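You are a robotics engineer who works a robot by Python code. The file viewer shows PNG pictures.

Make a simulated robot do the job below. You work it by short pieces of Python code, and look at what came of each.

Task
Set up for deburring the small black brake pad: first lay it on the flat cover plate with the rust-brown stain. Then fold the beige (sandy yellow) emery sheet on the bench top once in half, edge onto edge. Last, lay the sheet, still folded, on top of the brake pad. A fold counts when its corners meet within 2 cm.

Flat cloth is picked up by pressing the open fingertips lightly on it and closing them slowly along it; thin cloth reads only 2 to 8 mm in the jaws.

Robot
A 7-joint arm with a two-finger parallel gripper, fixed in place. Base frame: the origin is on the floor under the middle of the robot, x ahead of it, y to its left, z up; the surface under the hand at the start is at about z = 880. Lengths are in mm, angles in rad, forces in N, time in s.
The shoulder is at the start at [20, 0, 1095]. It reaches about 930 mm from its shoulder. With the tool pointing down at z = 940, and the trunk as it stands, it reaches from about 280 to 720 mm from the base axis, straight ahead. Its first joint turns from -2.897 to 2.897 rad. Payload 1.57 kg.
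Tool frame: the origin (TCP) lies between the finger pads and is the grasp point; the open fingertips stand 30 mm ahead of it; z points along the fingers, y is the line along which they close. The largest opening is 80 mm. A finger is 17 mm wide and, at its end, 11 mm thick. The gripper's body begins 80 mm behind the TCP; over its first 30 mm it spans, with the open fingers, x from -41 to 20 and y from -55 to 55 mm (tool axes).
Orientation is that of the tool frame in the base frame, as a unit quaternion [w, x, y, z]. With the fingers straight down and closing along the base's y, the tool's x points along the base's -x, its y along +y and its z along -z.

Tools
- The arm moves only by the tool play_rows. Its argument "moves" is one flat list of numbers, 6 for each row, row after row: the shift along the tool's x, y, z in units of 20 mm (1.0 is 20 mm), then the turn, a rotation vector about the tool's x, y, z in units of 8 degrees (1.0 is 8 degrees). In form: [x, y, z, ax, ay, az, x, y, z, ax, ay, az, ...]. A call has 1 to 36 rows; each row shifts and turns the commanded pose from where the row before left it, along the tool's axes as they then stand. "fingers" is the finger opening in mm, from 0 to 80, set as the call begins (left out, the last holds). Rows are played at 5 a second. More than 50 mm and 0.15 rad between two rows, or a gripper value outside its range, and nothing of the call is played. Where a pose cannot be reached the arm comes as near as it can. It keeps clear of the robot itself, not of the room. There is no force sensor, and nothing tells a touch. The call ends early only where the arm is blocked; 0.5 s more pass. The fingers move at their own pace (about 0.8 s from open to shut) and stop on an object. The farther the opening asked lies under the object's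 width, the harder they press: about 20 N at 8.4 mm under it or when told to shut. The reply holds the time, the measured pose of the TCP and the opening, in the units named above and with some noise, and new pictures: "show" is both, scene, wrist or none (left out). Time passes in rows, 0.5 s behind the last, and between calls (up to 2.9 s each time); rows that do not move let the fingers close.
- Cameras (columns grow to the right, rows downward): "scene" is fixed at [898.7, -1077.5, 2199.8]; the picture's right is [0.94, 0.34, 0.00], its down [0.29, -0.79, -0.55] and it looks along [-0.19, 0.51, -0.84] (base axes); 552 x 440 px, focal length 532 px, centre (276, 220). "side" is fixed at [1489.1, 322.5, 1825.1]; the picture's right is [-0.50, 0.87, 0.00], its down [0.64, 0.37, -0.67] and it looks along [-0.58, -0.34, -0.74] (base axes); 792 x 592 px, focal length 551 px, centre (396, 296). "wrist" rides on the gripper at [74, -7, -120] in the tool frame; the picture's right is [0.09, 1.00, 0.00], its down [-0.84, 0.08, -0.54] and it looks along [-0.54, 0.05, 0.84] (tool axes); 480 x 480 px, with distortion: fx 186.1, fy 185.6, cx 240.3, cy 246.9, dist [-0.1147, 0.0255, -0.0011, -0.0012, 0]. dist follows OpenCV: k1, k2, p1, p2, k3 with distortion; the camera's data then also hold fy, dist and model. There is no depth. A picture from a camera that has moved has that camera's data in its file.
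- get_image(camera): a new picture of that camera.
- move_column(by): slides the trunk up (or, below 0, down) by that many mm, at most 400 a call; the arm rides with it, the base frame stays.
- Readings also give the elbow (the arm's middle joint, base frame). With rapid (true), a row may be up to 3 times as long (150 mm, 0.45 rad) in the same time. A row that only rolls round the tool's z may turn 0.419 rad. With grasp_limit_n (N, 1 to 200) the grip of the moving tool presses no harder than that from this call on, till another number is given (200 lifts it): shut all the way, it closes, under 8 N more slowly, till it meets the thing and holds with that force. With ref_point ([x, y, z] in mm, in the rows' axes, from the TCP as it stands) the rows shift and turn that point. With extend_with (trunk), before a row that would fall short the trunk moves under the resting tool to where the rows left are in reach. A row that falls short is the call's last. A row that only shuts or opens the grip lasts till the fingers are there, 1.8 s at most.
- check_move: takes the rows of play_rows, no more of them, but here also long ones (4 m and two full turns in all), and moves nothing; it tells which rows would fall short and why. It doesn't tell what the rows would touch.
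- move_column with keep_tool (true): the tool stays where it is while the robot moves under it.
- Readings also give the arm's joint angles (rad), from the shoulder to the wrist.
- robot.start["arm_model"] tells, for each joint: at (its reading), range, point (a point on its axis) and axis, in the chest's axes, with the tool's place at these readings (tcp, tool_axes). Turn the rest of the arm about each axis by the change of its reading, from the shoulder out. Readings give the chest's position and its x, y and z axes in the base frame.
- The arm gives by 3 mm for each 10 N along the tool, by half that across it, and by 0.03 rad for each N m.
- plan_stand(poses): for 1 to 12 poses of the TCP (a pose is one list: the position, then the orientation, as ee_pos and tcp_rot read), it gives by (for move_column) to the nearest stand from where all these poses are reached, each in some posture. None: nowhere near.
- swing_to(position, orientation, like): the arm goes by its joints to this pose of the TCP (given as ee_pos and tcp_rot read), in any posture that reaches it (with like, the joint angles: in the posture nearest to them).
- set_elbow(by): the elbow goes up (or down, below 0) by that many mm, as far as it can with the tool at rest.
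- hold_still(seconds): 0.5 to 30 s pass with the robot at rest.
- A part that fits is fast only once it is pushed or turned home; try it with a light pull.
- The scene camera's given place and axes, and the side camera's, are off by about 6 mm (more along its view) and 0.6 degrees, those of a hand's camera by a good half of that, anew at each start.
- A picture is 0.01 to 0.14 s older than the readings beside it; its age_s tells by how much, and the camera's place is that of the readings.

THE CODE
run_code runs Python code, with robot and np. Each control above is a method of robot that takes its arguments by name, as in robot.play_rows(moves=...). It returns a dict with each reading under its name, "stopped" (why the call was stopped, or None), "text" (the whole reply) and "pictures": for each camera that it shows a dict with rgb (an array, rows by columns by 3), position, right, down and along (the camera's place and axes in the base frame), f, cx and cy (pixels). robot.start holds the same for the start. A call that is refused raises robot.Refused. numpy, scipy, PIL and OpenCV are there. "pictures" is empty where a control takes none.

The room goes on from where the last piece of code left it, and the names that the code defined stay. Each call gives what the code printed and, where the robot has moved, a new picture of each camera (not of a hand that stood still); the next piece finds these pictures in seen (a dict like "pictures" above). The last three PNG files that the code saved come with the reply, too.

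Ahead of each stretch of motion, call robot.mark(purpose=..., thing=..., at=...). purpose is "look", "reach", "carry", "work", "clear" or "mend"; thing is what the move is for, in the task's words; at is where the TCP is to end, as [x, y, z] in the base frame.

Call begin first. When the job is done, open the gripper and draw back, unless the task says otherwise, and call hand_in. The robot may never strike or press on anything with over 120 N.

Request:
begin()

```text
The code runs in /workdir/runs/start0.
time_s: 0.0
ee_pos: [348.7, -340.6, 1137.9]
tcp_rot: [-0.001, 0.0, 1.0, 0.0]
opening: 80.1
joint angles: [0.876, 0.297, 0.093, 1.574, -0.028, 1.272, -0.78]
elbow: [110.8, -103.6, 1430.3]
trunk travel left (down, up): [-275.0, 205.0]
chest position: [-0.3, 0.5, 1096.3]
chest axes: [[1.0, 0.0002, 0.0], [-0.0002, 1.0, 0.0], [0.0, 0.0, 1.0]]
at 0 s; pictures: scene, wrist, side
```

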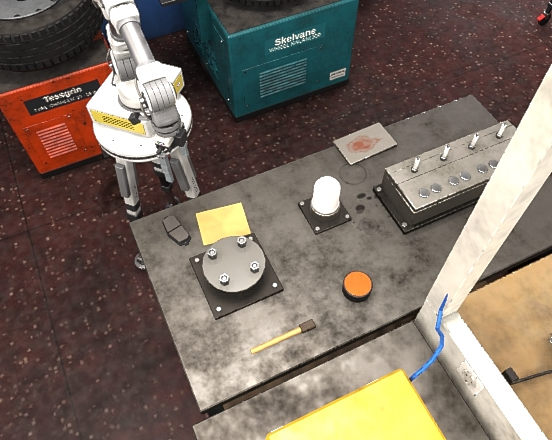

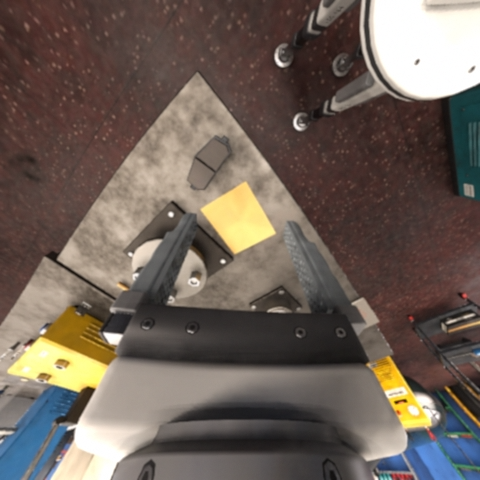

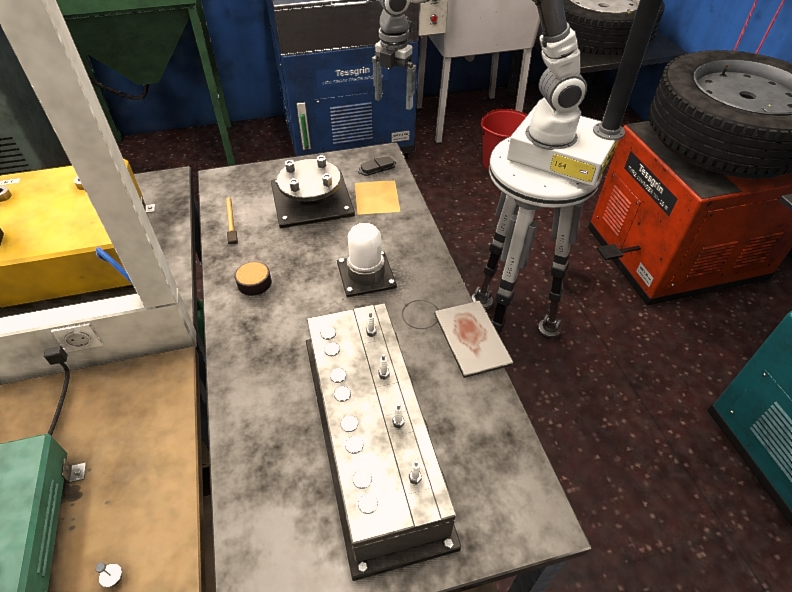

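```python
from PIL import Image
import cv2, os
print(os.getcwd())
print({k:(v if k not in('pictures',) else list(v.keys())) for k,v in robot.start.items()})
P=robot.start['pictures']
for k,v in P.items():
    print(k,{a:b for a,b in v.items() if a!='rgb'})
def crop(img,x0,y0,x1,y1,s,name):
    im=Image.fromarray(np.asarray(img,dtype=np.uint8)).crop((x0,y0,x1,y1)).resize((int((x1-x0)*s),int((y1-y0)*s)),Image.BICUBIC)
    im.save(name)
crop(P['scene']['rgb'],130,170,300,320,6,'a.png')
crop(P['side']['rgb'],260,130,440,250,6,'b.png')
crop(P['wrist']['rgb'],150,110,310,270,6,'c.png')
```

```text
/workdir/runs/start0
{'stopped': None, 'text': 'time_s: 0.0\nee_pos: [348.7, -340.6, 1137.9]\ntcp_rot: [-0.001, 0.0, 1.0, 0.0]\nopening: 80.1\njoint angles: [0.876, 0.297, 0.093, 1.574, -0.028, 1.272, -0.78]\nelbow: [110.8, -103.6, 1430.3]\ntrunk travel left (down, up): [-275.0, 205.0]\nchest position: [-0.3, 0.5, 1096.3]\nchest axes: [[1.0, 0.0002, 0.0], [-0.0002, 1.0, 0.0], [0.0, 0.0, 1.0]]', 'time_s': 0.0, 'ee_pos': [348.7, -340.6, 1137.9], 'tcp_rot': [-0.001, 0.0, 1.0, 0.0], 'opening': 80.1, 'joint angles': [0.876, 0.297, 0.093, 1.574, -0.028, 1.272, -0.78], 'elbow': [110.8, -103.6, 1430.3], 'trunk travel left (down, up)': [-275.0, 205.0], 'chest position': [-0.3, 0.5, 1096.3], 'chest axes': [[1.0, 0.0002, 0.0], [-0.0002, 1.0, 0.0], [0.0, 0.0, 1.0]], 'pictures': ['scene', 'wrist', 'side'], 'arm_model': {'at': [0.87685, 0.29688, 0.09285, 1.57394, -0.02827, 1.27217, -0.78016], 'range': [[-2.86234, 2.86234], [-1.46608, 2.05949], [-2.56563, 2.56563], [0.03491, 2.56563], [-2.86234, 2.86234], [-2.00713, 2.00713], [-3.00197, 3.00197]], 'point': [[20.0, 0.0, -140.0], [20.0, 0.0, 0.0], [40.2, -24.3, 103.3], [110.6, -104.0, 334.3], [191.0, -184.8, 335.0], [348.2, -340.2, 266.9], [348.2, -340.2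, 196.9]], 'axis': [[0.0, 0.0, -1.0], [0.7687, 0.6396, 0.0], [0.1871, -0.2249, 0.9563], [0.7087, 0.705, 0.0271], [0.6797, -0.6719, -0.2942], [0.703, 0.7112, 0.0001], [0.0001, 0.0, -1.0]], 'slides': [False, False, False, False, False, False, False], 'tcp': [348.2, -340.1, 41.9], 'tool_axes': [[-1.0, -0.0005, -0.0001], [-0.0005, 1.0, 0.0], [0.0001, 0.0, -1.0]]}}
scene {'position': array([  898.7, -1077.5,  2199.8]), 'right': array([0.9402, 0.3406, 0.    ]), 'down': array([ 0.2855, -0.7883, -0.545 ]), 'along': array([-0.1856,  0.5124, -0.8384]), 'f': 532.4, 'cx': 276.0, 'cy': 220.0, 'age_s': 0.104}
wrist {'position': array([ 275.1, -346.3, 1257.2]), 'right': array([-9.250e-02,  9.957e-01,  2.000e-04]), 'down': array([0.8361, 0.0776, 0.543 ]), 'along': array([ 0.5407,  0.0504, -0.8397]), 'f': 186.1, 'cx': 240.3, 'cy': 246.9, 'fy': 185.6, 'dist': array([-0.1147,  0.0255, -0.0011, -0.0012,  0.    ]), 'model': 'radial', 'age_s': 0.097}
side {'position': array([1489.1,  322.5, 1825.1]), 'right': array([-0.4983,  0.867 ,  0.    ]), 'down': array([ 0.6408,  0.3683, -0.6736]), 'along': array([-0.584 , -0.3356, -0.7391]), 'f': 551.0, 'cx': 396.0, 'cy': 296.0, 'age_s': 0.108}
at 0 s; pictures: a.png, b.png, c.png
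```

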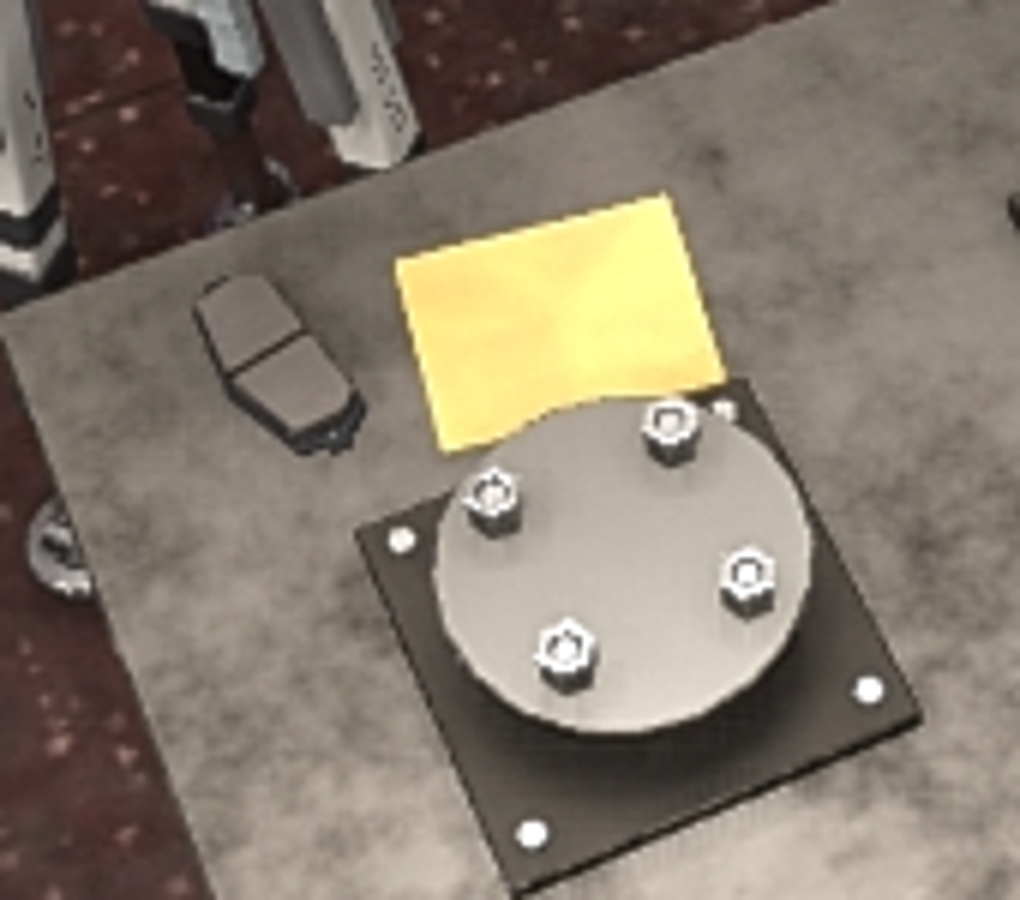

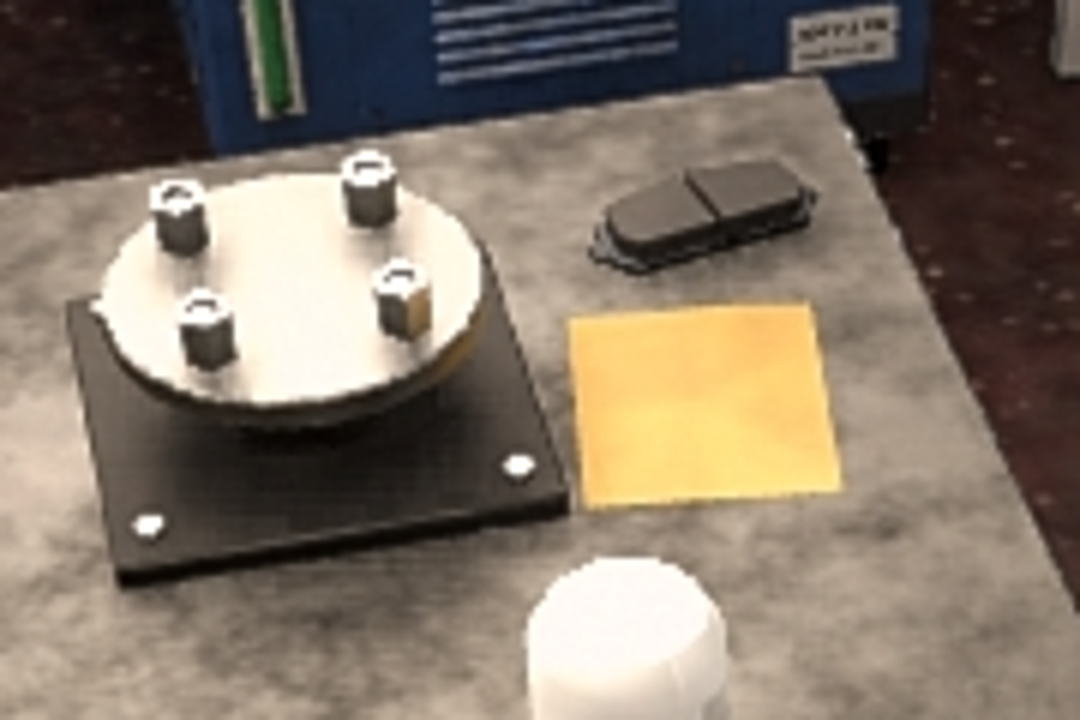

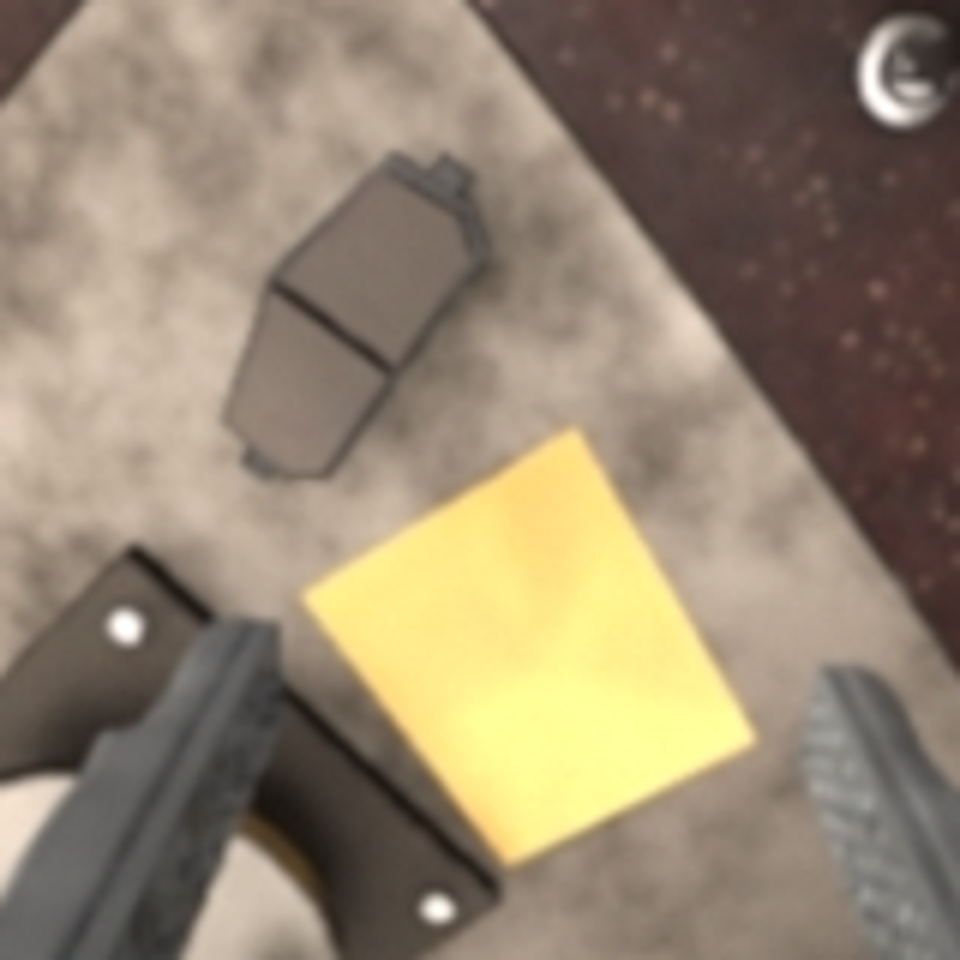

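```python
from scipy.spatial.transform import Rotation as Rot
from scipy.optimize import least_squares
np.set_printoptions(precision=1,suppress=True)
def ray(c,uv):
    u,v=uv
    if 'dist' in c:
        K=np.array([[c['f'],0,c['cx']],[0,c['fy'],c['cy']],[0,0,1]])
        p=cv2.undistortPointsIter(np.array([[[u,v]]],float),K,np.array(c['dist']),None,None,(3,100,1e-9))[0,0]
        x,y=p
    else:
        x=(u-c['cx'])/c['f'];y=(v-c['cy'])/c['f']
    d=np.array(c['along'])+x*np.array(c['right'])+y*np.array(c['down'])
    return np.array(c['position'],float),d/np.linalg.norm(d)
def proj(c,p):
    q=np.array(p,float)-c['position']
    x,y,z=q@c['right'],q@c['down'],q@c['along']
    x/=z;y/=z
    if 'dist' in c:
        k1,k2,p1,p2,k3=c['dist'];r=x*x+y*y
        s=1+k1*r+k2*r*r+k3*r**3
        x,y=x*s+2*p1*x*y+p2*(r+2*x*x),y*s+p1*(r+2*y*y)+2*p2*x*y
        return np.array([c['cx']+c['f']*x,c['cy']+c['fy']*y])
    return np.array([c['cx']+c['f']*x,c['cy']+c['f']*y])
def onz(c,uv,z):
    o,d=ray(c,uv);return o+d*(z-o[2])/d[2]
def tri(obs):
    A=np.zeros((3,3));b=np.zeros(3)
    for c,uv in obs:
        o,d=ray(c,uv);M=np.eye(3)-np.outer(d,d);A+=M;b+=M@o
    p=np.linalg.solve(A,b)
    return p,[np.round(proj(c,p)-uv,1) for c,uv in obs]
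S0,D0,W0=P['scene'],P['side'],P['wrist']
a=lambda x,y:(130+x/6-.5,170+y/6-.5)
b=lambda x,y:(260+x/6-.5,130+y/6-.5)
c=lambda x,y:(150+x/6-.5,110+y/6-.5)
pts={'A':(a(395,260),b(809,303),c(577,426)),'B':(a(665,193),b(842,490),c(757,740)),'C':(a(726,378),b(587,507),c(511,869)),'D':(a(444,452),b(569,320),c(303,596)),
'g1':(a(305,332),b(718,218),c(392,373)),'g2':(a(228,374),b(686,173),c(274,286)),
'bolt1':(a(722,410),b(518,465),c(437,909)),
'tcorner':(a(0,315),b(820,77),(197.5,71))}
for k,(s,d,w) in pts.items():
    print(k,tri([(S0,s),(D0,d),(W0,w)]),'\n   ',onz(S0,s,880),onz(D0,d,880),onz(W0,w,880))
for k,(s,d) in {'n1':(a(492,493),b(369,172)),'n2':(a(670,420),b(402,281)),'n3':(a(748,572),b(205,310)),'n4':(a(566,648),b(178,199))}.items():
    print(k,tri([(S0,s),(D0,d)]))
crop(P['scene']['rgb'],290,100,440,240,6,'a.png')
crop(P['side']['rgb'],330,210,530,390,5,'b.png')
```

```text
A (array([ 364.7, -329.1,  883.2]), [array([-2.3, -1.2]), array([0. , 1.7]), array([-1. ,  2.4])]) 
    [ 371.6 -328.9  880. ] [ 354.  -335.4  880. ] [ 360.5 -327.5  880. ]
B (array([ 476.3, -246.8,  881.9]), [array([-2.1, -0.6]), array([0.3, 1.7]), array([-0.7,  2.1])]) 
    [ 482.6 -245.4  880. ] [ 468.5 -252.1  880. ] [ 471.8 -245.8  880. ]
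C (array([ 545.3, -337.8,  882.5]), [array([-2.1, -0.9]), array([0.4, 2.1]), array([-1.1,  1.9])]) 
    [ 551.5 -337.   880. ] [ 535.8 -345.1  880. ] [ 541.2 -335.5  880. ]
D (array([ 432.8, -420.9,  881.9]), [array([-2.2, -1.3]), array([0., 2.]), array([-1.1,  2. ])]) 
    [ 439.9 -421.7  880. ] [ 422.6 -427.6  880. ] [ 428.8 -418.9  880. ]
g1 (array([ 348.5, -389.5,  899.8]), [array([-1.9, -1.7]), array([-0.2,  1.9]), array([-1.6,  1.8])]) 
    [ 347.9 -382.6  880. ] [ 315.6 -409.3  880. ] [ 348.9 -389.   880. ]
g2 (array([ 324.7, -424. ,  900.4]), [array([-1.8, -1.7]), array([-0.7,  1.7]), array([-0.8,  1.4])]) 
    [ 323.2 -417.3  880. ] [ 290.2 -443.3  880. ] [ 324.9 -426.9  880. ]
bolt1 (array([ 555. , -366.2,  901.3]), [array([-2.2, -0.7]), array([0.5, 2.2]), array([-1. ,  2.1])]) 
    [ 556.3 -354.5  880. ] [ 526.2 -388.3  880. ] [ 564.8 -365.2  880. ]
tcorner (array([ 196. , -422.5,  884.3]), [array([-2., -2.]), array([-0.7,  1.6]), array([-0.9,  2.5])]) 
    [ 202.7 -424.7  880. ] [ 181.2 -428.5  880. ] [ 191.8 -422.   880. ]
n1 (array([ 499.4, -481.7,  984.3]), [array([-1.2, -1.7]), array([-1.5,  1.3])])
n2 (array([ 559.6, -421.5,  985.2]), [array([-1. , -1.5]), array([-1.4,  1.2])])
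n3 (array([ 619.5, -481.3,  986.2]), [array([-1.2, -1.6]), array([-1.6,  1.2])])
n4 (array([ 559.9, -541.2,  985.9]), [array([-1.2, -1.7]), array([-1.6,  1.3])])
at 0 s; pictures: a.png, b.png
```

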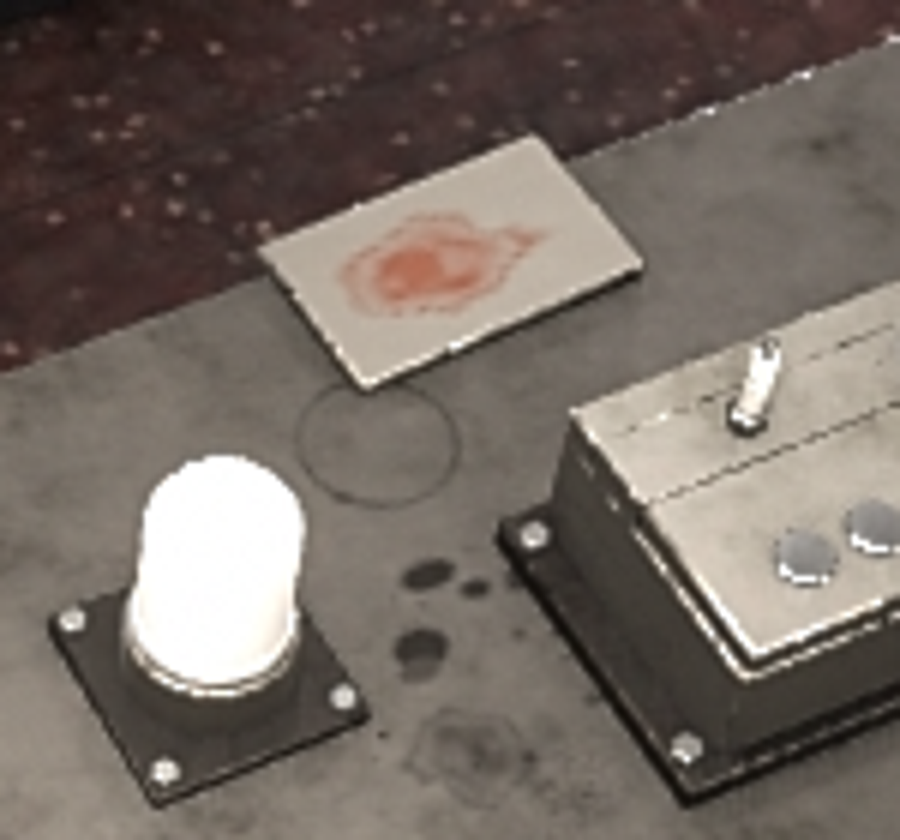

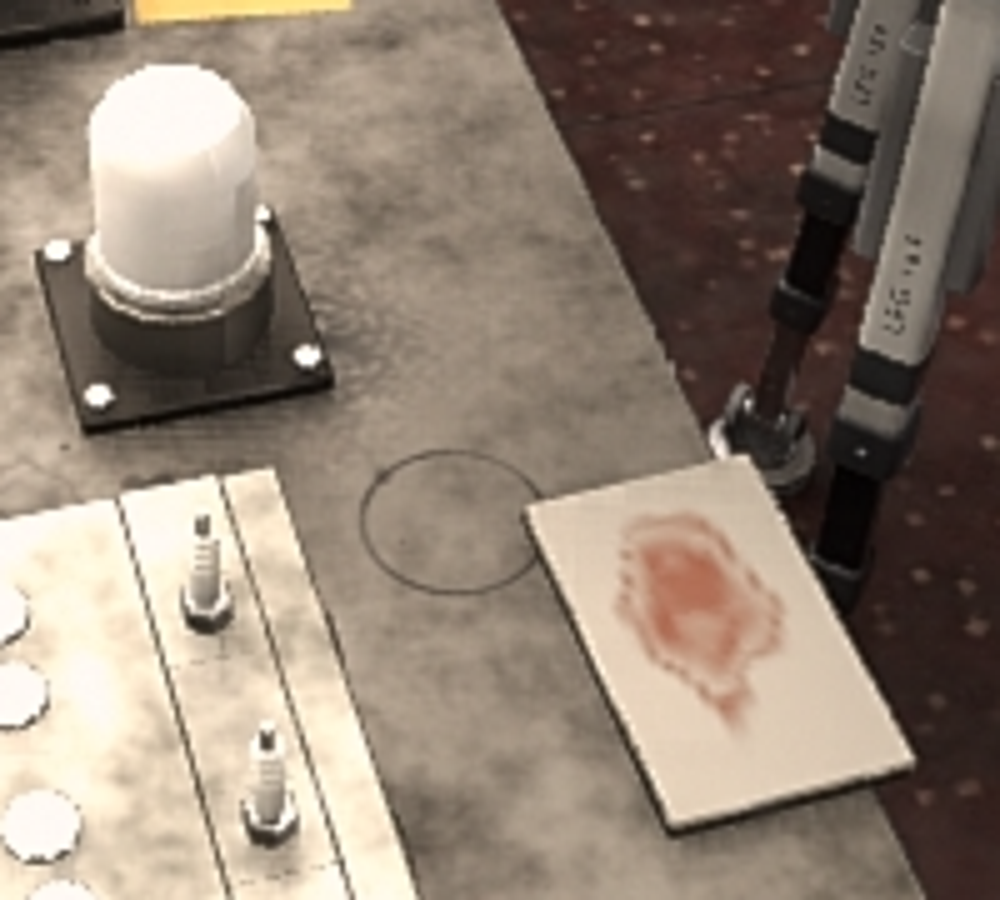

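```python
a2=lambda x,y:(290+x/6-.5,100+y/6-.5)
b2=lambda x,y:(330+x/5-.5,210+y/5-.5)
pts2={'P1':(a2(259,249),b2(747,456)),'P2':(a2(534,135),b2(915,762)),'P3':(a2(644,262),b2(673,826)),'P4':(a2(366,388),b2(526,508)),
'fb1':(a2(72,619),b2(263,214)),'fb2':(a2(343,696),b2(98,396)),'fb3':(a2(165,770),b2(57,250)),'ring':(a2(378,443),b2(457,521)),'head':(a2(570,411),b2(273,469)),'plug':(a2(768,347),b2(203,518)),'ftop':(a2(222,520),b2(171,120)),
'n1':(a(492,493),b(369,172)),'n2':(a(670,420),b(402,281)),'n3':(a(748,572),b(205,310)),'n4':(a(566,648),b(178,199)),'bolt2':(a(869,690),b(148,524))}
for k,(s,d) in pts2.items(): print(k,tri([(S0,s),(D0,d)]))
crop(P['side']['rgb'],360,0,440,120,8,'a.png')
crop(P['scene']['rgb'],130,50,210,170,8,'b.png')
crop(P['wrist']['rgb'],0,0,480,480,2,'c.png')
for s in (-40,40):
    for c_ in (S0,D0,W0): print(proj(c_,[348.7,-340.6+s*45.5/40,1107.9]))
```

```text
P1 (array([676.8,  69.9, 896.3]), [array([-0.3, -0.6]), array([-0.7,  0.7])])
P2 (array([796.9, 199.5, 897.4]), [array([-0.2, -0.3]), array([-0.4,  0.4])])
P3 (array([875.3, 127.4, 899. ]), [array([-0.1, -0.1]), array([-0.2,  0.2])])
P4 (array([755.9,  -2.7, 896.8]), [array([-0.6, -0.9]), array([-1.2,  1. ])])
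fb1 (array([ 658. , -198.2,  903.3]), [array([-0.9, -1.3]), array([-1.4,  1.2])])
fb2 (array([ 798.6, -199.9,  905.3]), [array([-0.5, -0.6]), array([-0.8,  0.6])])
fb3 (array([ 729.3, -269.5,  905.7]), [array([-0.7, -0.9]), array([-1. ,  0.8])])
ring (array([770.8, -29. , 888. ]), [array([-0.6, -0.8]), array([-1.1,  0.9])])
head (array([864. , -65.6, 995.1]), [array([-0.3, -0.4]), array([-0.5,  0.4])])
plug (array([ 942.9,  -47.7, 1055. ]), [array([-0.3, -0.4]), array([-0.6,  0.5])])
ftop (array([ 727.7, -200. , 1017.2]), [array([-0.6, -0.9]), array([-1. ,  0.9])])
n1 (array([ 499.4, -481.7,  984.3]), [array([-1.2, -1.7]), array([-1.5,  1.3])])
n2 (array([ 559.6, -421.5,  985.2]), [array([-1. , -1.5]), array([-1.4,  1.2])])
n3 (array([ 619.5, -481.3,  986.2]), [array([-1.2, -1.6]), array([-1.6,  1.2])])
n4 (array([ 559.9, -541.2,  985.9]), [array([-1.2, -1.7]), array([-1.6,  1.3])])
bolt2 (array([ 675.3, -482. ,  910.4]), [array([-1. , -1.3]), array([-1.4,  1. ])])
[166.7 178.5]
[378.3 100.5]
[187.8 221.4]
[181.9 152.9]
[408.9 109.4]
[288.8 229.8]
at 0 s; pictures: a.png, b.png, c.png
```

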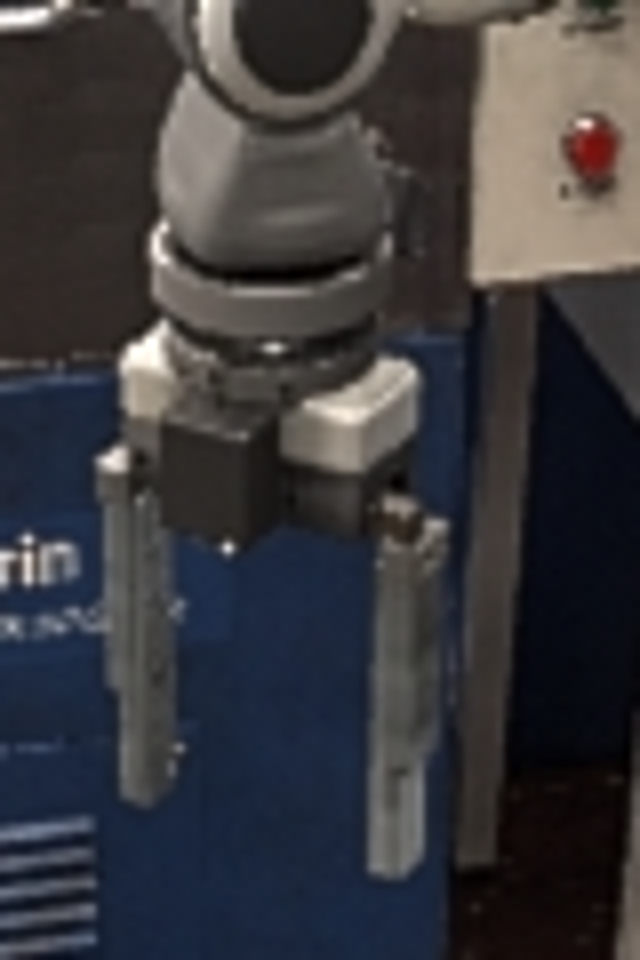

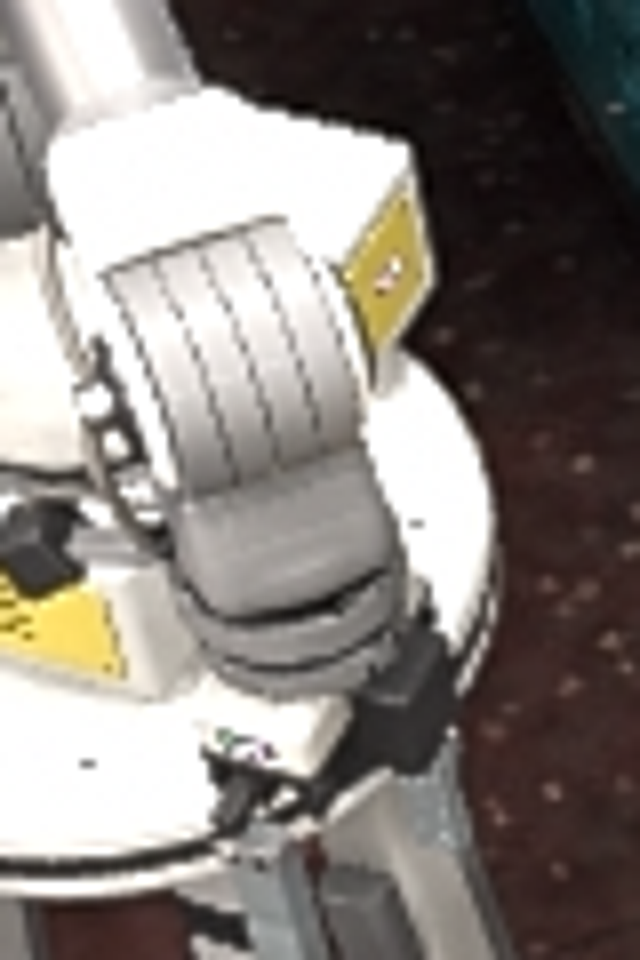

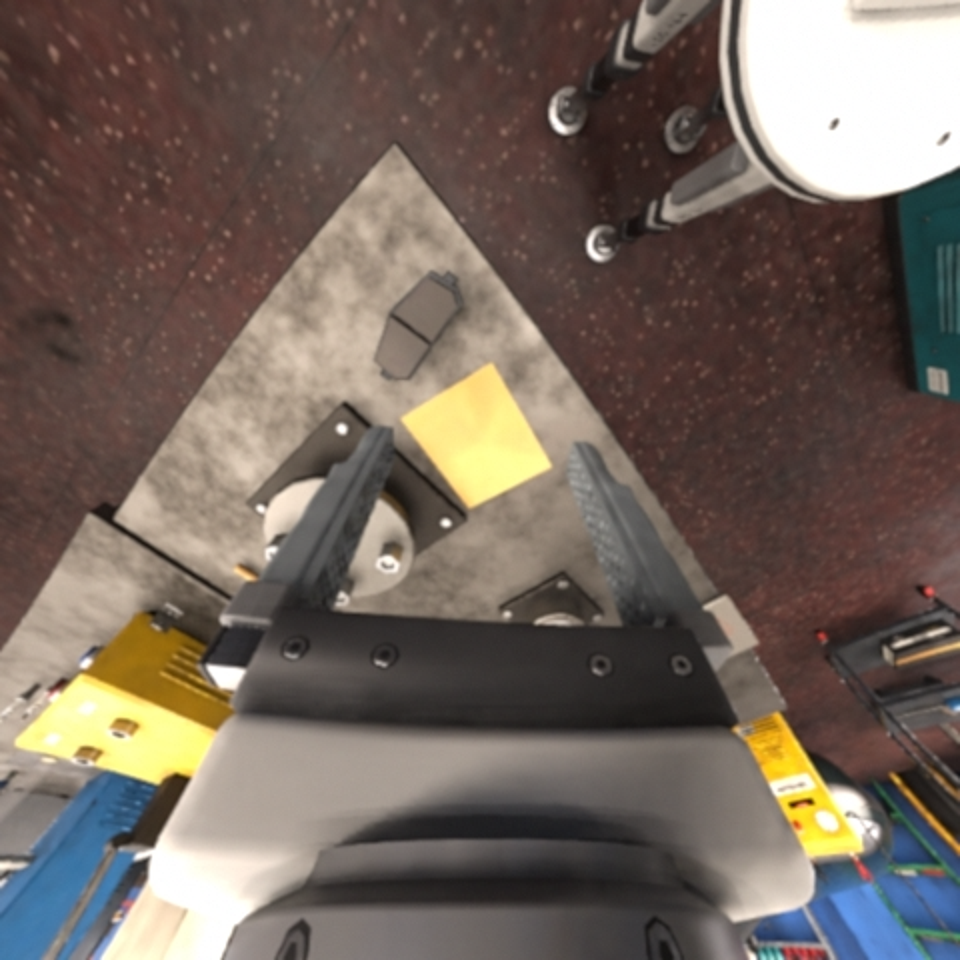

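```python
def q2R(q): return Rot.from_quat([q[1],q[2],q[3],q[0]])
def R2q(R):
    x,y,z,w=R.as_quat();return [float(w),float(x),float(y),float(z)]
R0=Rot.from_matrix(np.diag([-1.,1,-1]))
def ori(yaw,tilt=0,side=0):
    # fingers lean towards direction yaw by tilt, and towards yaw+90 by side (deg)
    return Rot.from_euler('z',yaw,degrees=True)*Rot.from_euler('x',side,degrees=True)*Rot.from_euler('y',-tilt,degrees=True)*R0
print(ori(0,20).as_matrix().round(2).tolist(), ori(0,0,20).as_matrix().round(2).tolist())
def rows_from(poses,start):
    p,R=start;out=[]
    for p2,R2 in poses:
        s=R.inv().apply(np.array(p2)-p)/20;r=(R.inv()*R2).as_rotvec()/np.radians(8)
        out+= [float(v) for v in list(s)+list(r)];p,R=np.array(p2,float),R2
    return out
cmd=(np.array([348.4,-340.3,1138.0]),R0)
# --- bundle adjustment
CAMT=np.array([74,-7,-120.])
def adj(c,d,tool=None):
    c=dict(c);M=np.array([c['right'],c['down'],c['along']]).T
    if tool is None:
        dR=Rot.from_rotvec(d[3:]);dp=d[:3]
    else:
        dR=Rot.from_rotvec(tool.apply(d[3:]));dp=tool.apply(d[:3])
    M=dR.as_matrix()@M;c['position']=np.array(c['position'])+dp
    c['right'],c['down'],c['along']=M.T;return c
views={'S':(S0,None),'D':(D0,None),'W0':(W0,R0)}
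obs={}
for k,(s,d,w) in pts.items(): obs[k]={'S':s,'D':d,'W0':w}
for k,(s,d) in pts2.items():
    if k!='ftop': obs[k]={'S':s,'D':d}
obs['n2']['W0']=(194,281.5);obs['bolt3']={'S':a(401,540),'W0':c(125,627)}
obs['fb1']['W0']=(281,291.3)
known=[('D',np.array([348.7,-386.1,1107.9]),(360+145/8-.5,797/8-.5),1.0),('D',np.array([348.7,-295.1,1107.9]),(360+395/8-.5,868/8-.5),1.0)]
flat={'A':1,'B':1,'C':1,'D':1,'tcorner':0,'ring':0}
def camset(x):
    return {k:adj(c_,x[0:6] if k[0]=='S' else x[6:12] if k[0]=='D' else x[12:18],t) for k,(c_,t) in views.items()}
def BA(zprior=(880,4)):
    names=list(obs);p0=[tri([(views[v][0],uv) for v,uv in obs[n].items()])[0] for n in names]
    x0=np.r_[np.zeros(18),zprior[0],np.ravel(p0)]
    sig=np.r_[[5,5,5],[.007]*3,[5,5,5],[.007]*3,[2.5,2.5,2.5],[.004]*3]
    def f(x):
        C=camset(x);r=list(x[:18]/sig)+[(x[18]-zprior[0])/zprior[1]]
        for i,n in enumerate(names):
            p=x[19+3*i:22+3*i]
            for v,uv in obs[n].items(): r+=list((proj(C[v],p)-uv)/0.5)
            if n in flat: r.append((p[2]-x[18]-flat[n])/0.7)
        for v,p,uv,s in known: r+=list((proj(C[v],p)-uv)/s)
        return np.array(r)
    s=least_squares(f,x0,x_scale=np.r_[sig,np.ones(len(x0)-18)],loss='soft_l1')
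    x=s.x;cov=np.linalg.inv(s.jac.T@s.jac)
    print('cost',s.cost,'table',x[18],'+-',cov[18,18]**.5)
    for i in range(3): print(x[6*i:6*i+3],np.degrees(x[6*i+3:6*i+6]).round(2).tolist())
    return x,{n:x[19+3*i:22+3*i] for i,n in enumerate(names)}
X,PT=BA()
for k,v in PT.items(): print(k,v)
for tilt in (15,20,24,28):
    r=robot.check_move(moves=rows_from([([337,-407,915],ori(-34.6,tilt)),([550,-160,1000],ori(5,tilt)),([766,87,925],ori(47,tilt))],cmd));print(tilt,r['text'])
```

```text
[[-0.94, 0.0, 0.34], [0.0, 1.0, 0.0], [-0.34, 0.0, -0.94]] [[-1.0, 0.0, 0.0], [0.0, 0.94, 0.34], [0.0, 0.34, -0.94]]
cost 10.324341627620772 table 880.2835122308022 +- 2.5081318126419885
[-0.7  0.6  0.1] [-0.09, 0.45, -0.18]
[-1.5  2.2 -1. ] [0.31, 0.01, 0.25]
[ 0.8 -0.8 -4.1] [-0.04, -0.12, 0.19]
A [ 361.7 -328.2  881.3]
B [ 474.2 -245.9  881.2]
C [ 543.1 -337.2  881.4]
D [ 430.2 -420.6  881.1]
g1 [ 345.8 -388.8  898.1]
g2 [ 322.2 -424.1  898.9]
bolt1 [ 552.8 -365.8  900.6]
tcorner [ 190.8 -422.6  880.4]
P1 [669.9  73.2 889.7]
P2 [790.3 203.5 890.1]
P3 [869.3 131.  890.6]
P4 [749.    0.5 889.6]
fb1 [ 650.6 -196.7  895.3]
fb2 [ 792.6 -197.7  896.7]
fb3 [ 722.9 -267.5  897.4]
ring [764.  -25.8 880.3]
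head [858.6 -63.2 987.5]
plug [ 937.9  -45.3 1047.6]
n1 [ 492.7 -480.7  977.5]
n2 [ 552.9 -419.8  977.8]
n3 [ 613.2 -480.2  978.5]
n4 [ 553.3 -540.4  978.2]
bolt2 [ 668.7 -480.9  901.4]
bolt3 [ 438.1 -480.2  900.7]
15 would fall short: row 3 (row 3: the arm is stretched; short by 9.0 mm and 0.017 rad; no clear posture reaches the last pose from here; it does with the tool turned by [0.017, -0.262, -0.052] rad about the base axes; with extend_with the robot looks for a place from which the rows are in reach)
20 every row is in reach
24 every row is in reach
28 every row is in reach
at 0 s; pictures: scene, wrist, side
```

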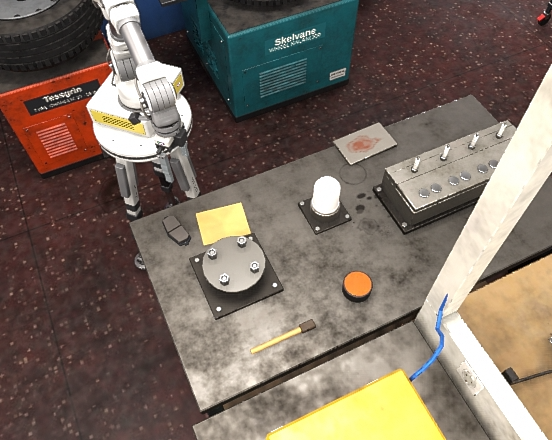

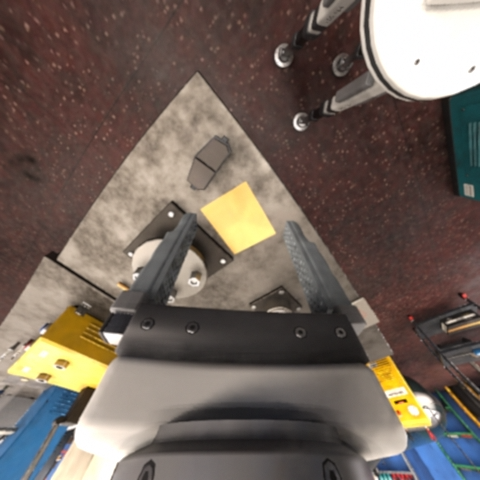

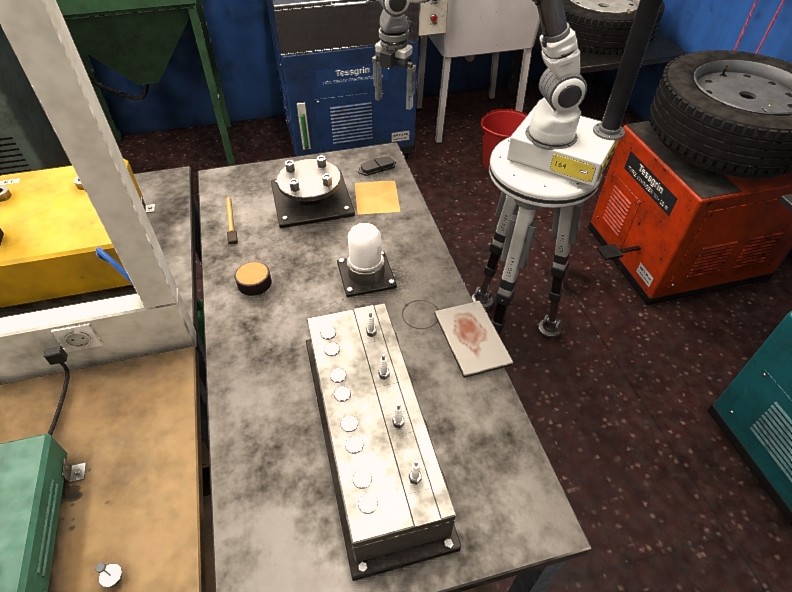

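```python
from scipy.spatial.transform import Slerp
from scipy.interpolate import CubicSpline, PchipInterpolator
def path(wps,start=None,step=30,rstep=0.11,ease=True):
    start=start or cmd
    ps=np.array([start[0]]+[w[0] for w in wps],float);Rs=Rot.concatenate([start[1]]+[w[1] for w in wps])
    d=[max(np.linalg.norm(ps[i+1]-ps[i])/step,(Rs[i].inv()*Rs[i+1]).magnitude()/rstep,1e-3) for i in range(len(ps)-1)]
    t=np.r_[0,np.cumsum(d)];T=t[-1]
    sp=PchipInterpolator(t,ps) ;sl=Slerp(t,Rs)
    n=int(np.ceil(T))+(2 if ease else 0)
    w=np.ones(n)
    if ease and n>=4: w[0]=w[-1]=.35;w[1]=w[-2]=.75
    u=np.clip(np.cumsum(w)/w.sum()*T,0,T)
    return [(sp(x),sl(x)) for x in u]
last=None
def play(poses,**kw):
    global cmd,last
    r=robot.play_rows(moves=rows_from(poses,cmd),**kw)
    cmd=(np.array(poses[-1][0],float),poses[-1][1]);last=r
    e=np.array(r['ee_pos'])-cmd[0];er=np.degrees((q2R(r['tcp_rot'])*cmd[1].inv()).as_rotvec())
    print('t',r['time_s'],'pos',r['ee_pos'],'err',e,er,'open',r['opening'],'stopped',r['stopped'],'q',r['joint angles'])
    if r['stopped']: print(r['text'])
    return r
def zax(R): return R.apply([0,0,1.])
Rp=ori(-34,22);padc=np.array([334,-406.5,890.])
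grasp=padc-27*zax(Rp)
pre=grasp+np.array([0,0,45.])-10*zax(Rp)
print(grasp,pre)
robot.mark(purpose='reach',thing='small black brake pad',at=[float(v) for v in grasp])
r=play(path([(pre,Rp)]),fingers=72)
```

```text
[ 325.6 -400.8  915. ] [ 322.5 -398.7  969.3]
t 2.3 pos [322.3, -397.5, 966.9] err [-0.2  1.2 -2.4] [ 0.2  0.2 -0.1] open 71.9 stopped None q [1.04, 0.408, 0.065, 2.023, 0.319, 0.375, -0.665]
at 2 s; pictures: scene, wrist, side
```

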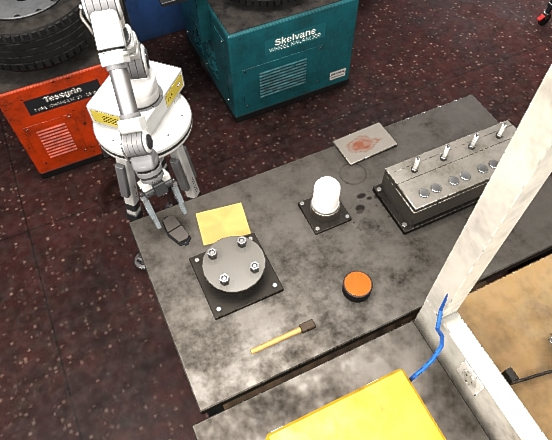

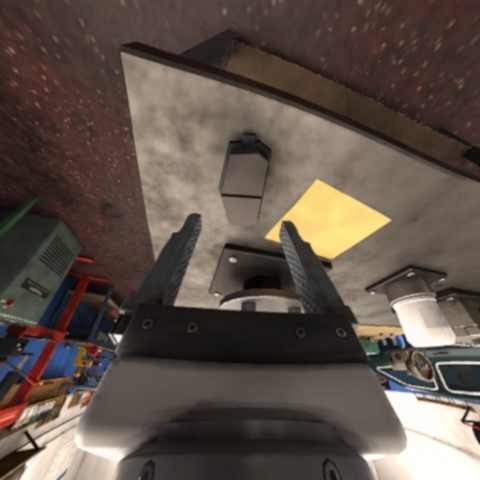

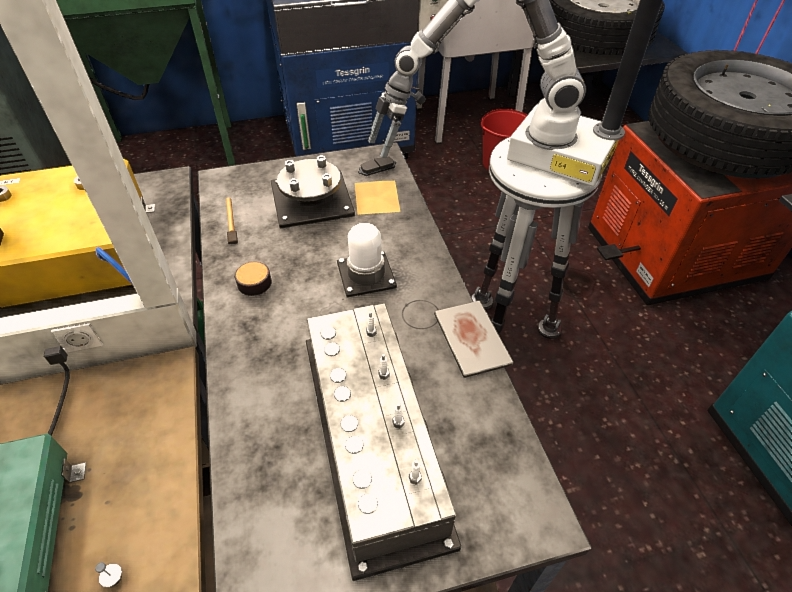

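```python
W1=seen['wrist'];print({k:v for k,v in W1.items() if k!='rgb'})
crop(W1['rgb'],180,110,420,290,5,'a.png')
crop(W1['rgb'],100,20,260,180,5,'b.png')
crop(seen['side']['rgb'],340,80,440,190,8,'c.png')
```

```text
{'position': array([ 224. , -339.7, 1053.3]), 'right': array([ 0.5,  0.9, -0. ]), 'down': array([ 0.5, -0.3,  0.8]), 'along': array([ 0.7, -0.4, -0.6]), 'f': 186.1, 'cx': 240.3, 'cy': 246.9, 'fy': 185.6, 'dist': array([-0.1,  0. , -0. , -0. ,  0. ]), 'model': 'radial', 'age_s': 0.096}
at 2 s; pictures: a.png, b.png, c.png
```

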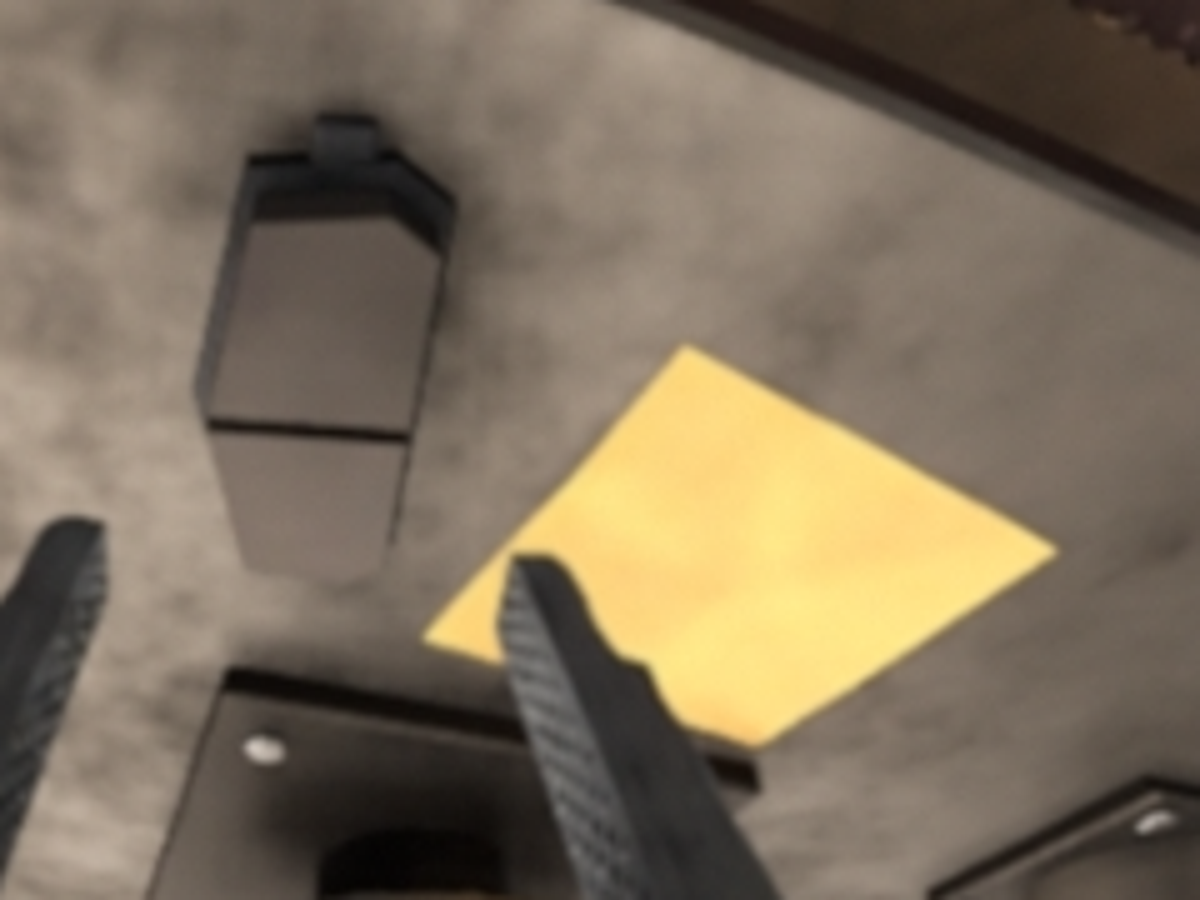

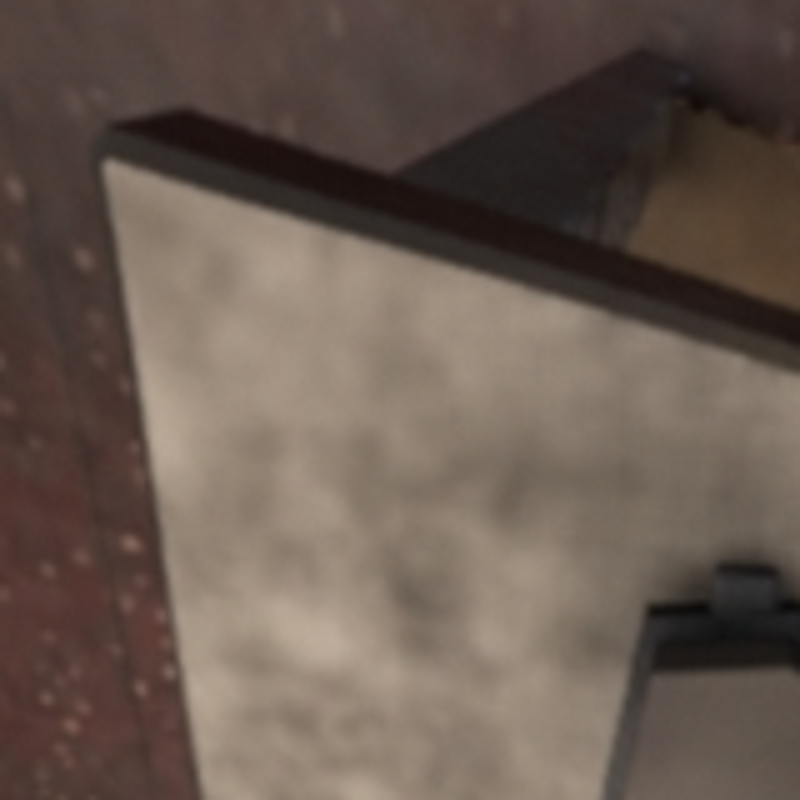

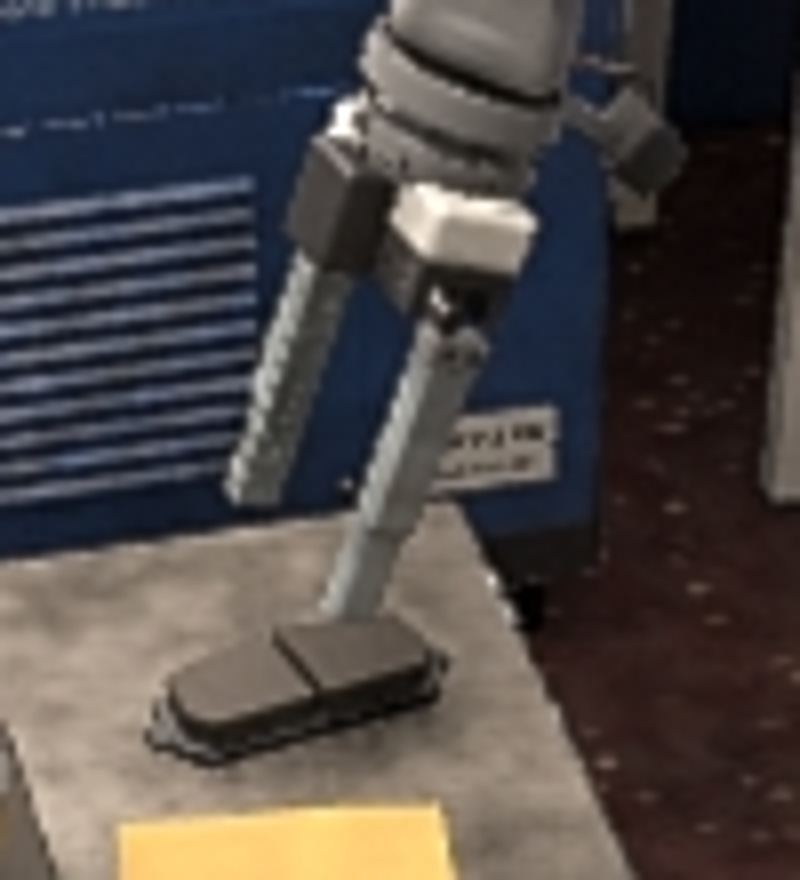

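```python
R1=q2R(last['tcp_rot']);views['W1']=(W1,R1)
e=lambda x,y:(180+x/5-.5,110+y/5-.5)
for k,uv in {'A':e(686,343),'B':e(1061,550),'C':e(760,748),'D':e(420,639),'g1':e(408,437),'g2':e(209,426),'bolt3':e(264,750),'fb1':e(1154,823),'tcorner':(100+102/5-.5,20+157/5-.5)}.items(): obs[k]['W1']=uv
# fingertip near inner corners in wrist pictures
T1=np.array(last['ee_pos'])
known+= [('W1',T1+R1.apply([8.5,-36,30]),e(104,521),1.5),('W1',T1+R1.apply([8.5,36,30]),e(512,555),1.5),
 ('D',T1+R1.apply([0,-41.5,30]),(340+252/8-.5,80+496/8-.5),1.0)]
X,PT=BA((880,5))
for k in 'A B C D g1 g2 P1 P2 P3 P4'.split(): print(k,PT[k])
C=camset(X)
for v,p,uv,s in known: print(v,proj(C[v],p)-uv)
for n in obs:
    print(n,{v:(proj(C[v],PT[n])-uv).round(1).tolist() for v,uv in obs[n].items()})
zt=PT['g1'][2]
for uv in [e(252,222),e(390,215),e(440,257),e(243,568),e(385,568)]: print(onz(C['W1'],uv,zt))
for uv in [e(248,166),e(395,160),e(456,210),e(195,390),e(348,127)]: print('back',onz(C['W1'],uv,X[18]+5.5))
```

```text
cost 15.647457654855913 table 877.745676911904 +- 1.393329138016762
[-0.3  0.1 -0.2] [-0.09, 0.46, -0.12]
[-1.6  1.8 -0.8] [0.43, 0.0, 0.25]
[ 2.4  0.1 -2. ] [0.01, -0.11, 0.2]
A [ 359.9 -327.7  878.6]
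B [ 472.6 -244.7  878.7]
C [ 541.8 -336.7  878.8]
D [ 428.6 -420.6  878.5]
g1 [ 344.2 -387.7  894.4]
g2 [ 320.6 -423.4  895.6]
P1 [668.6  74.1 887.6]
P2 [788.9 204.7 888.1]
P3 [868.1 132.  888.5]
P4 [747.9   1.4 887.5]
D [ 0.2 -1.2]
D [-0.5 -0.9]
W1 [1.3 0. ]
W1 [-0.8 -0.3]
D [-0.2  0.4]
A {'S': [-0.3, 0.0], 'D': [0.4, 0.0], 'W0': [0.0, 0.1], 'W1': [-0.0, 0.1]}
B {'S': [0.0, 0.1], 'D': [0.4, -0.1], 'W0': [0.3, 0.1], 'W1': [-0.2, 0.1]}
C {'S': [0.1, 0.0], 'D': [0.1, 0.1], 'W0': [-0.1, -0.1], 'W1': [-0.0, 0.0]}
D {'S': [-0.1, -0.0], 'D': [-0.1, -0.3], 'W0': [-0.2, 0.1], 'W1': [0.3, -0.0]}
g1 {'S': [0.5, -0.3], 'D': [0.3, 0.5], 'W0': [0.1, -0.2], 'W1': [-0.3, 0.2]}
g2 {'S': [0.6, -0.1], 'D': [-0.6, -0.0], 'W0': [0.4, -0.3], 'W1': [-0.2, 0.1]}
bolt1 {'S': [0.0, 0.2], 'D': [0.2, -0.0], 'W0': [-0.0, 0.1]}
tcorner {'S': [-0.3, 0.2], 'D': [-0.4, -0.1], 'W0': [-0.4, 0.1], 'W1': [0.2, -0.2]}
P1 {'S': [-0.1, -0.1], 'D': [-0.0, 0.0]}
P2 {'S': [-0.0, -0.1], 'D': [-0.0, 0.0]}
P3 {'S': [0.2, 0.3], 'D': [0.2, -0.1]}
P4 {'S': [-0.3, -0.5], 'D': [-0.3, 0.2]}
fb1 {'S': [-0.4, 0.1], 'D': [-1.0, 0.0], 'W0': [0.0, 0.5], 'W1': [0.3, -0.4]}
fb2 {'S': [0.2, 0.2], 'D': [0.2, -0.1]}
fb3 {'S': [0.1, 0.1], 'D': [0.1, -0.1]}
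ring {'S': [-0.3, -0.3], 'D': [-0.2, 0.2]}
head {'S': [0.2, 0.3], 'D': [0.2, -0.1]}
plug {'S': [0.1, 0.1], 'D': [0.1, -0.0]}
n1 {'S': [-0.1, -0.1], 'D': [-0.1, 0.1]}
n2 {'S': [-0.0, -0.1], 'D': [0.2, 0.2], 'W0': [-0.3, 0.1]}
n3 {'S': [-0.1, -0.1], 'D': [-0.1, 0.1]}
n4 {'S': [-0.0, -0.1], 'D': [-0.1, 0.0]}
bolt2 {'S': [0.0, 0.0], 'D': [0.0, -0.0]}
bolt3 {'S': [0.2, 0.0], 'W0': [-0.1, -0.2], 'W1': [0.1, 0.1]}
[ 286.8 -391.4  894.4]
[ 297.2 -369.3  894.4]
[ 308.7 -364.7  894.4]
[ 362.9 -441.6  894.4]
[ 379.4 -409.8  894.4]
back [ 281.8 -390.   883.2]
back [ 293.4 -366.1  883.2]
back [ 307.3 -360.1  883.2]
back [ 318.5 -426.9  883.2]
back [ 284.3 -370.8  883.2]
at 2 s; pictures: none, as the robot has not moved
```

```python
MOUNT=np.array([73.9,-6.5,-119.6])
T1=np.array(W1['position'])-R1.apply(MOUNT);print(T1)
known=known[:2]+[('W1',T1+R1.apply([8.5,-36,30]),e(104,521),1.5),('W1',T1+R1.apply([8.5,36,30]),e(512,555),1.5),
 ('D',T1+R1.apply([0,-41.5,30]),(340+252/8-.5,80+496/8-.5),1.0)]
X,PT=BA((880,5))
ZT=X[18]
pc=(PT['g1']+PT['g2'])/2;print(pc,PT['g1']-PT['g2'])
Rp=ori(-33.5,22);dr=np.array([np.cos(np.radians(-33.5)),np.sin(np.radians(-33.5)),0])
tip=np.array([pc[0],pc[1],ZT+2+3.2])+2.5*dr
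grasp=tip-30*zax(Rp);print(grasp)
robot.mark(purpose='reach',thing='small black brake pad',at=[float(v) for v in grasp])
r=play(path([(grasp,Rp)],step=16))
r=play([cmd],fingers=0,grasp_limit_n=40)
```

```text
[ 321.1 -397.6  969.5]
cost 15.239566165654015 table 878.7713258971833 +- 1.368464434685541
[-0.5  0.1  0.1] [-0.09, 0.47, -0.15]
[-1.7  1.6 -0.8] [0.4, 0.01, 0.23]
[ 1.6 -0.1 -3.1] [0.01, -0.02, 0.25]
[ 332.4 -405.7  896. ] [23.6 35.6 -1.3]
[ 325.1 -400.9  911.8]
t 3.9 pos [323.5, -399.6, 927.2] err [-1.6  1.3 15.4] [-1.9  0.4 -0.2] open 70.5 stopped None q [1.047, 0.501, 0.089, 2.049, 0.335, 0.227, -0.709]
t 4.9 pos [322.2, -406.9, 926.3] err [-2.9 -6.  14.5] [-2.1 -0.3 -0.3] open 0.0 stopped None q [1.084, 0.506, 0.115, 2.037, 0.344, 0.229, -0.73]
at 5 s; pictures: scene, wrist, side
```

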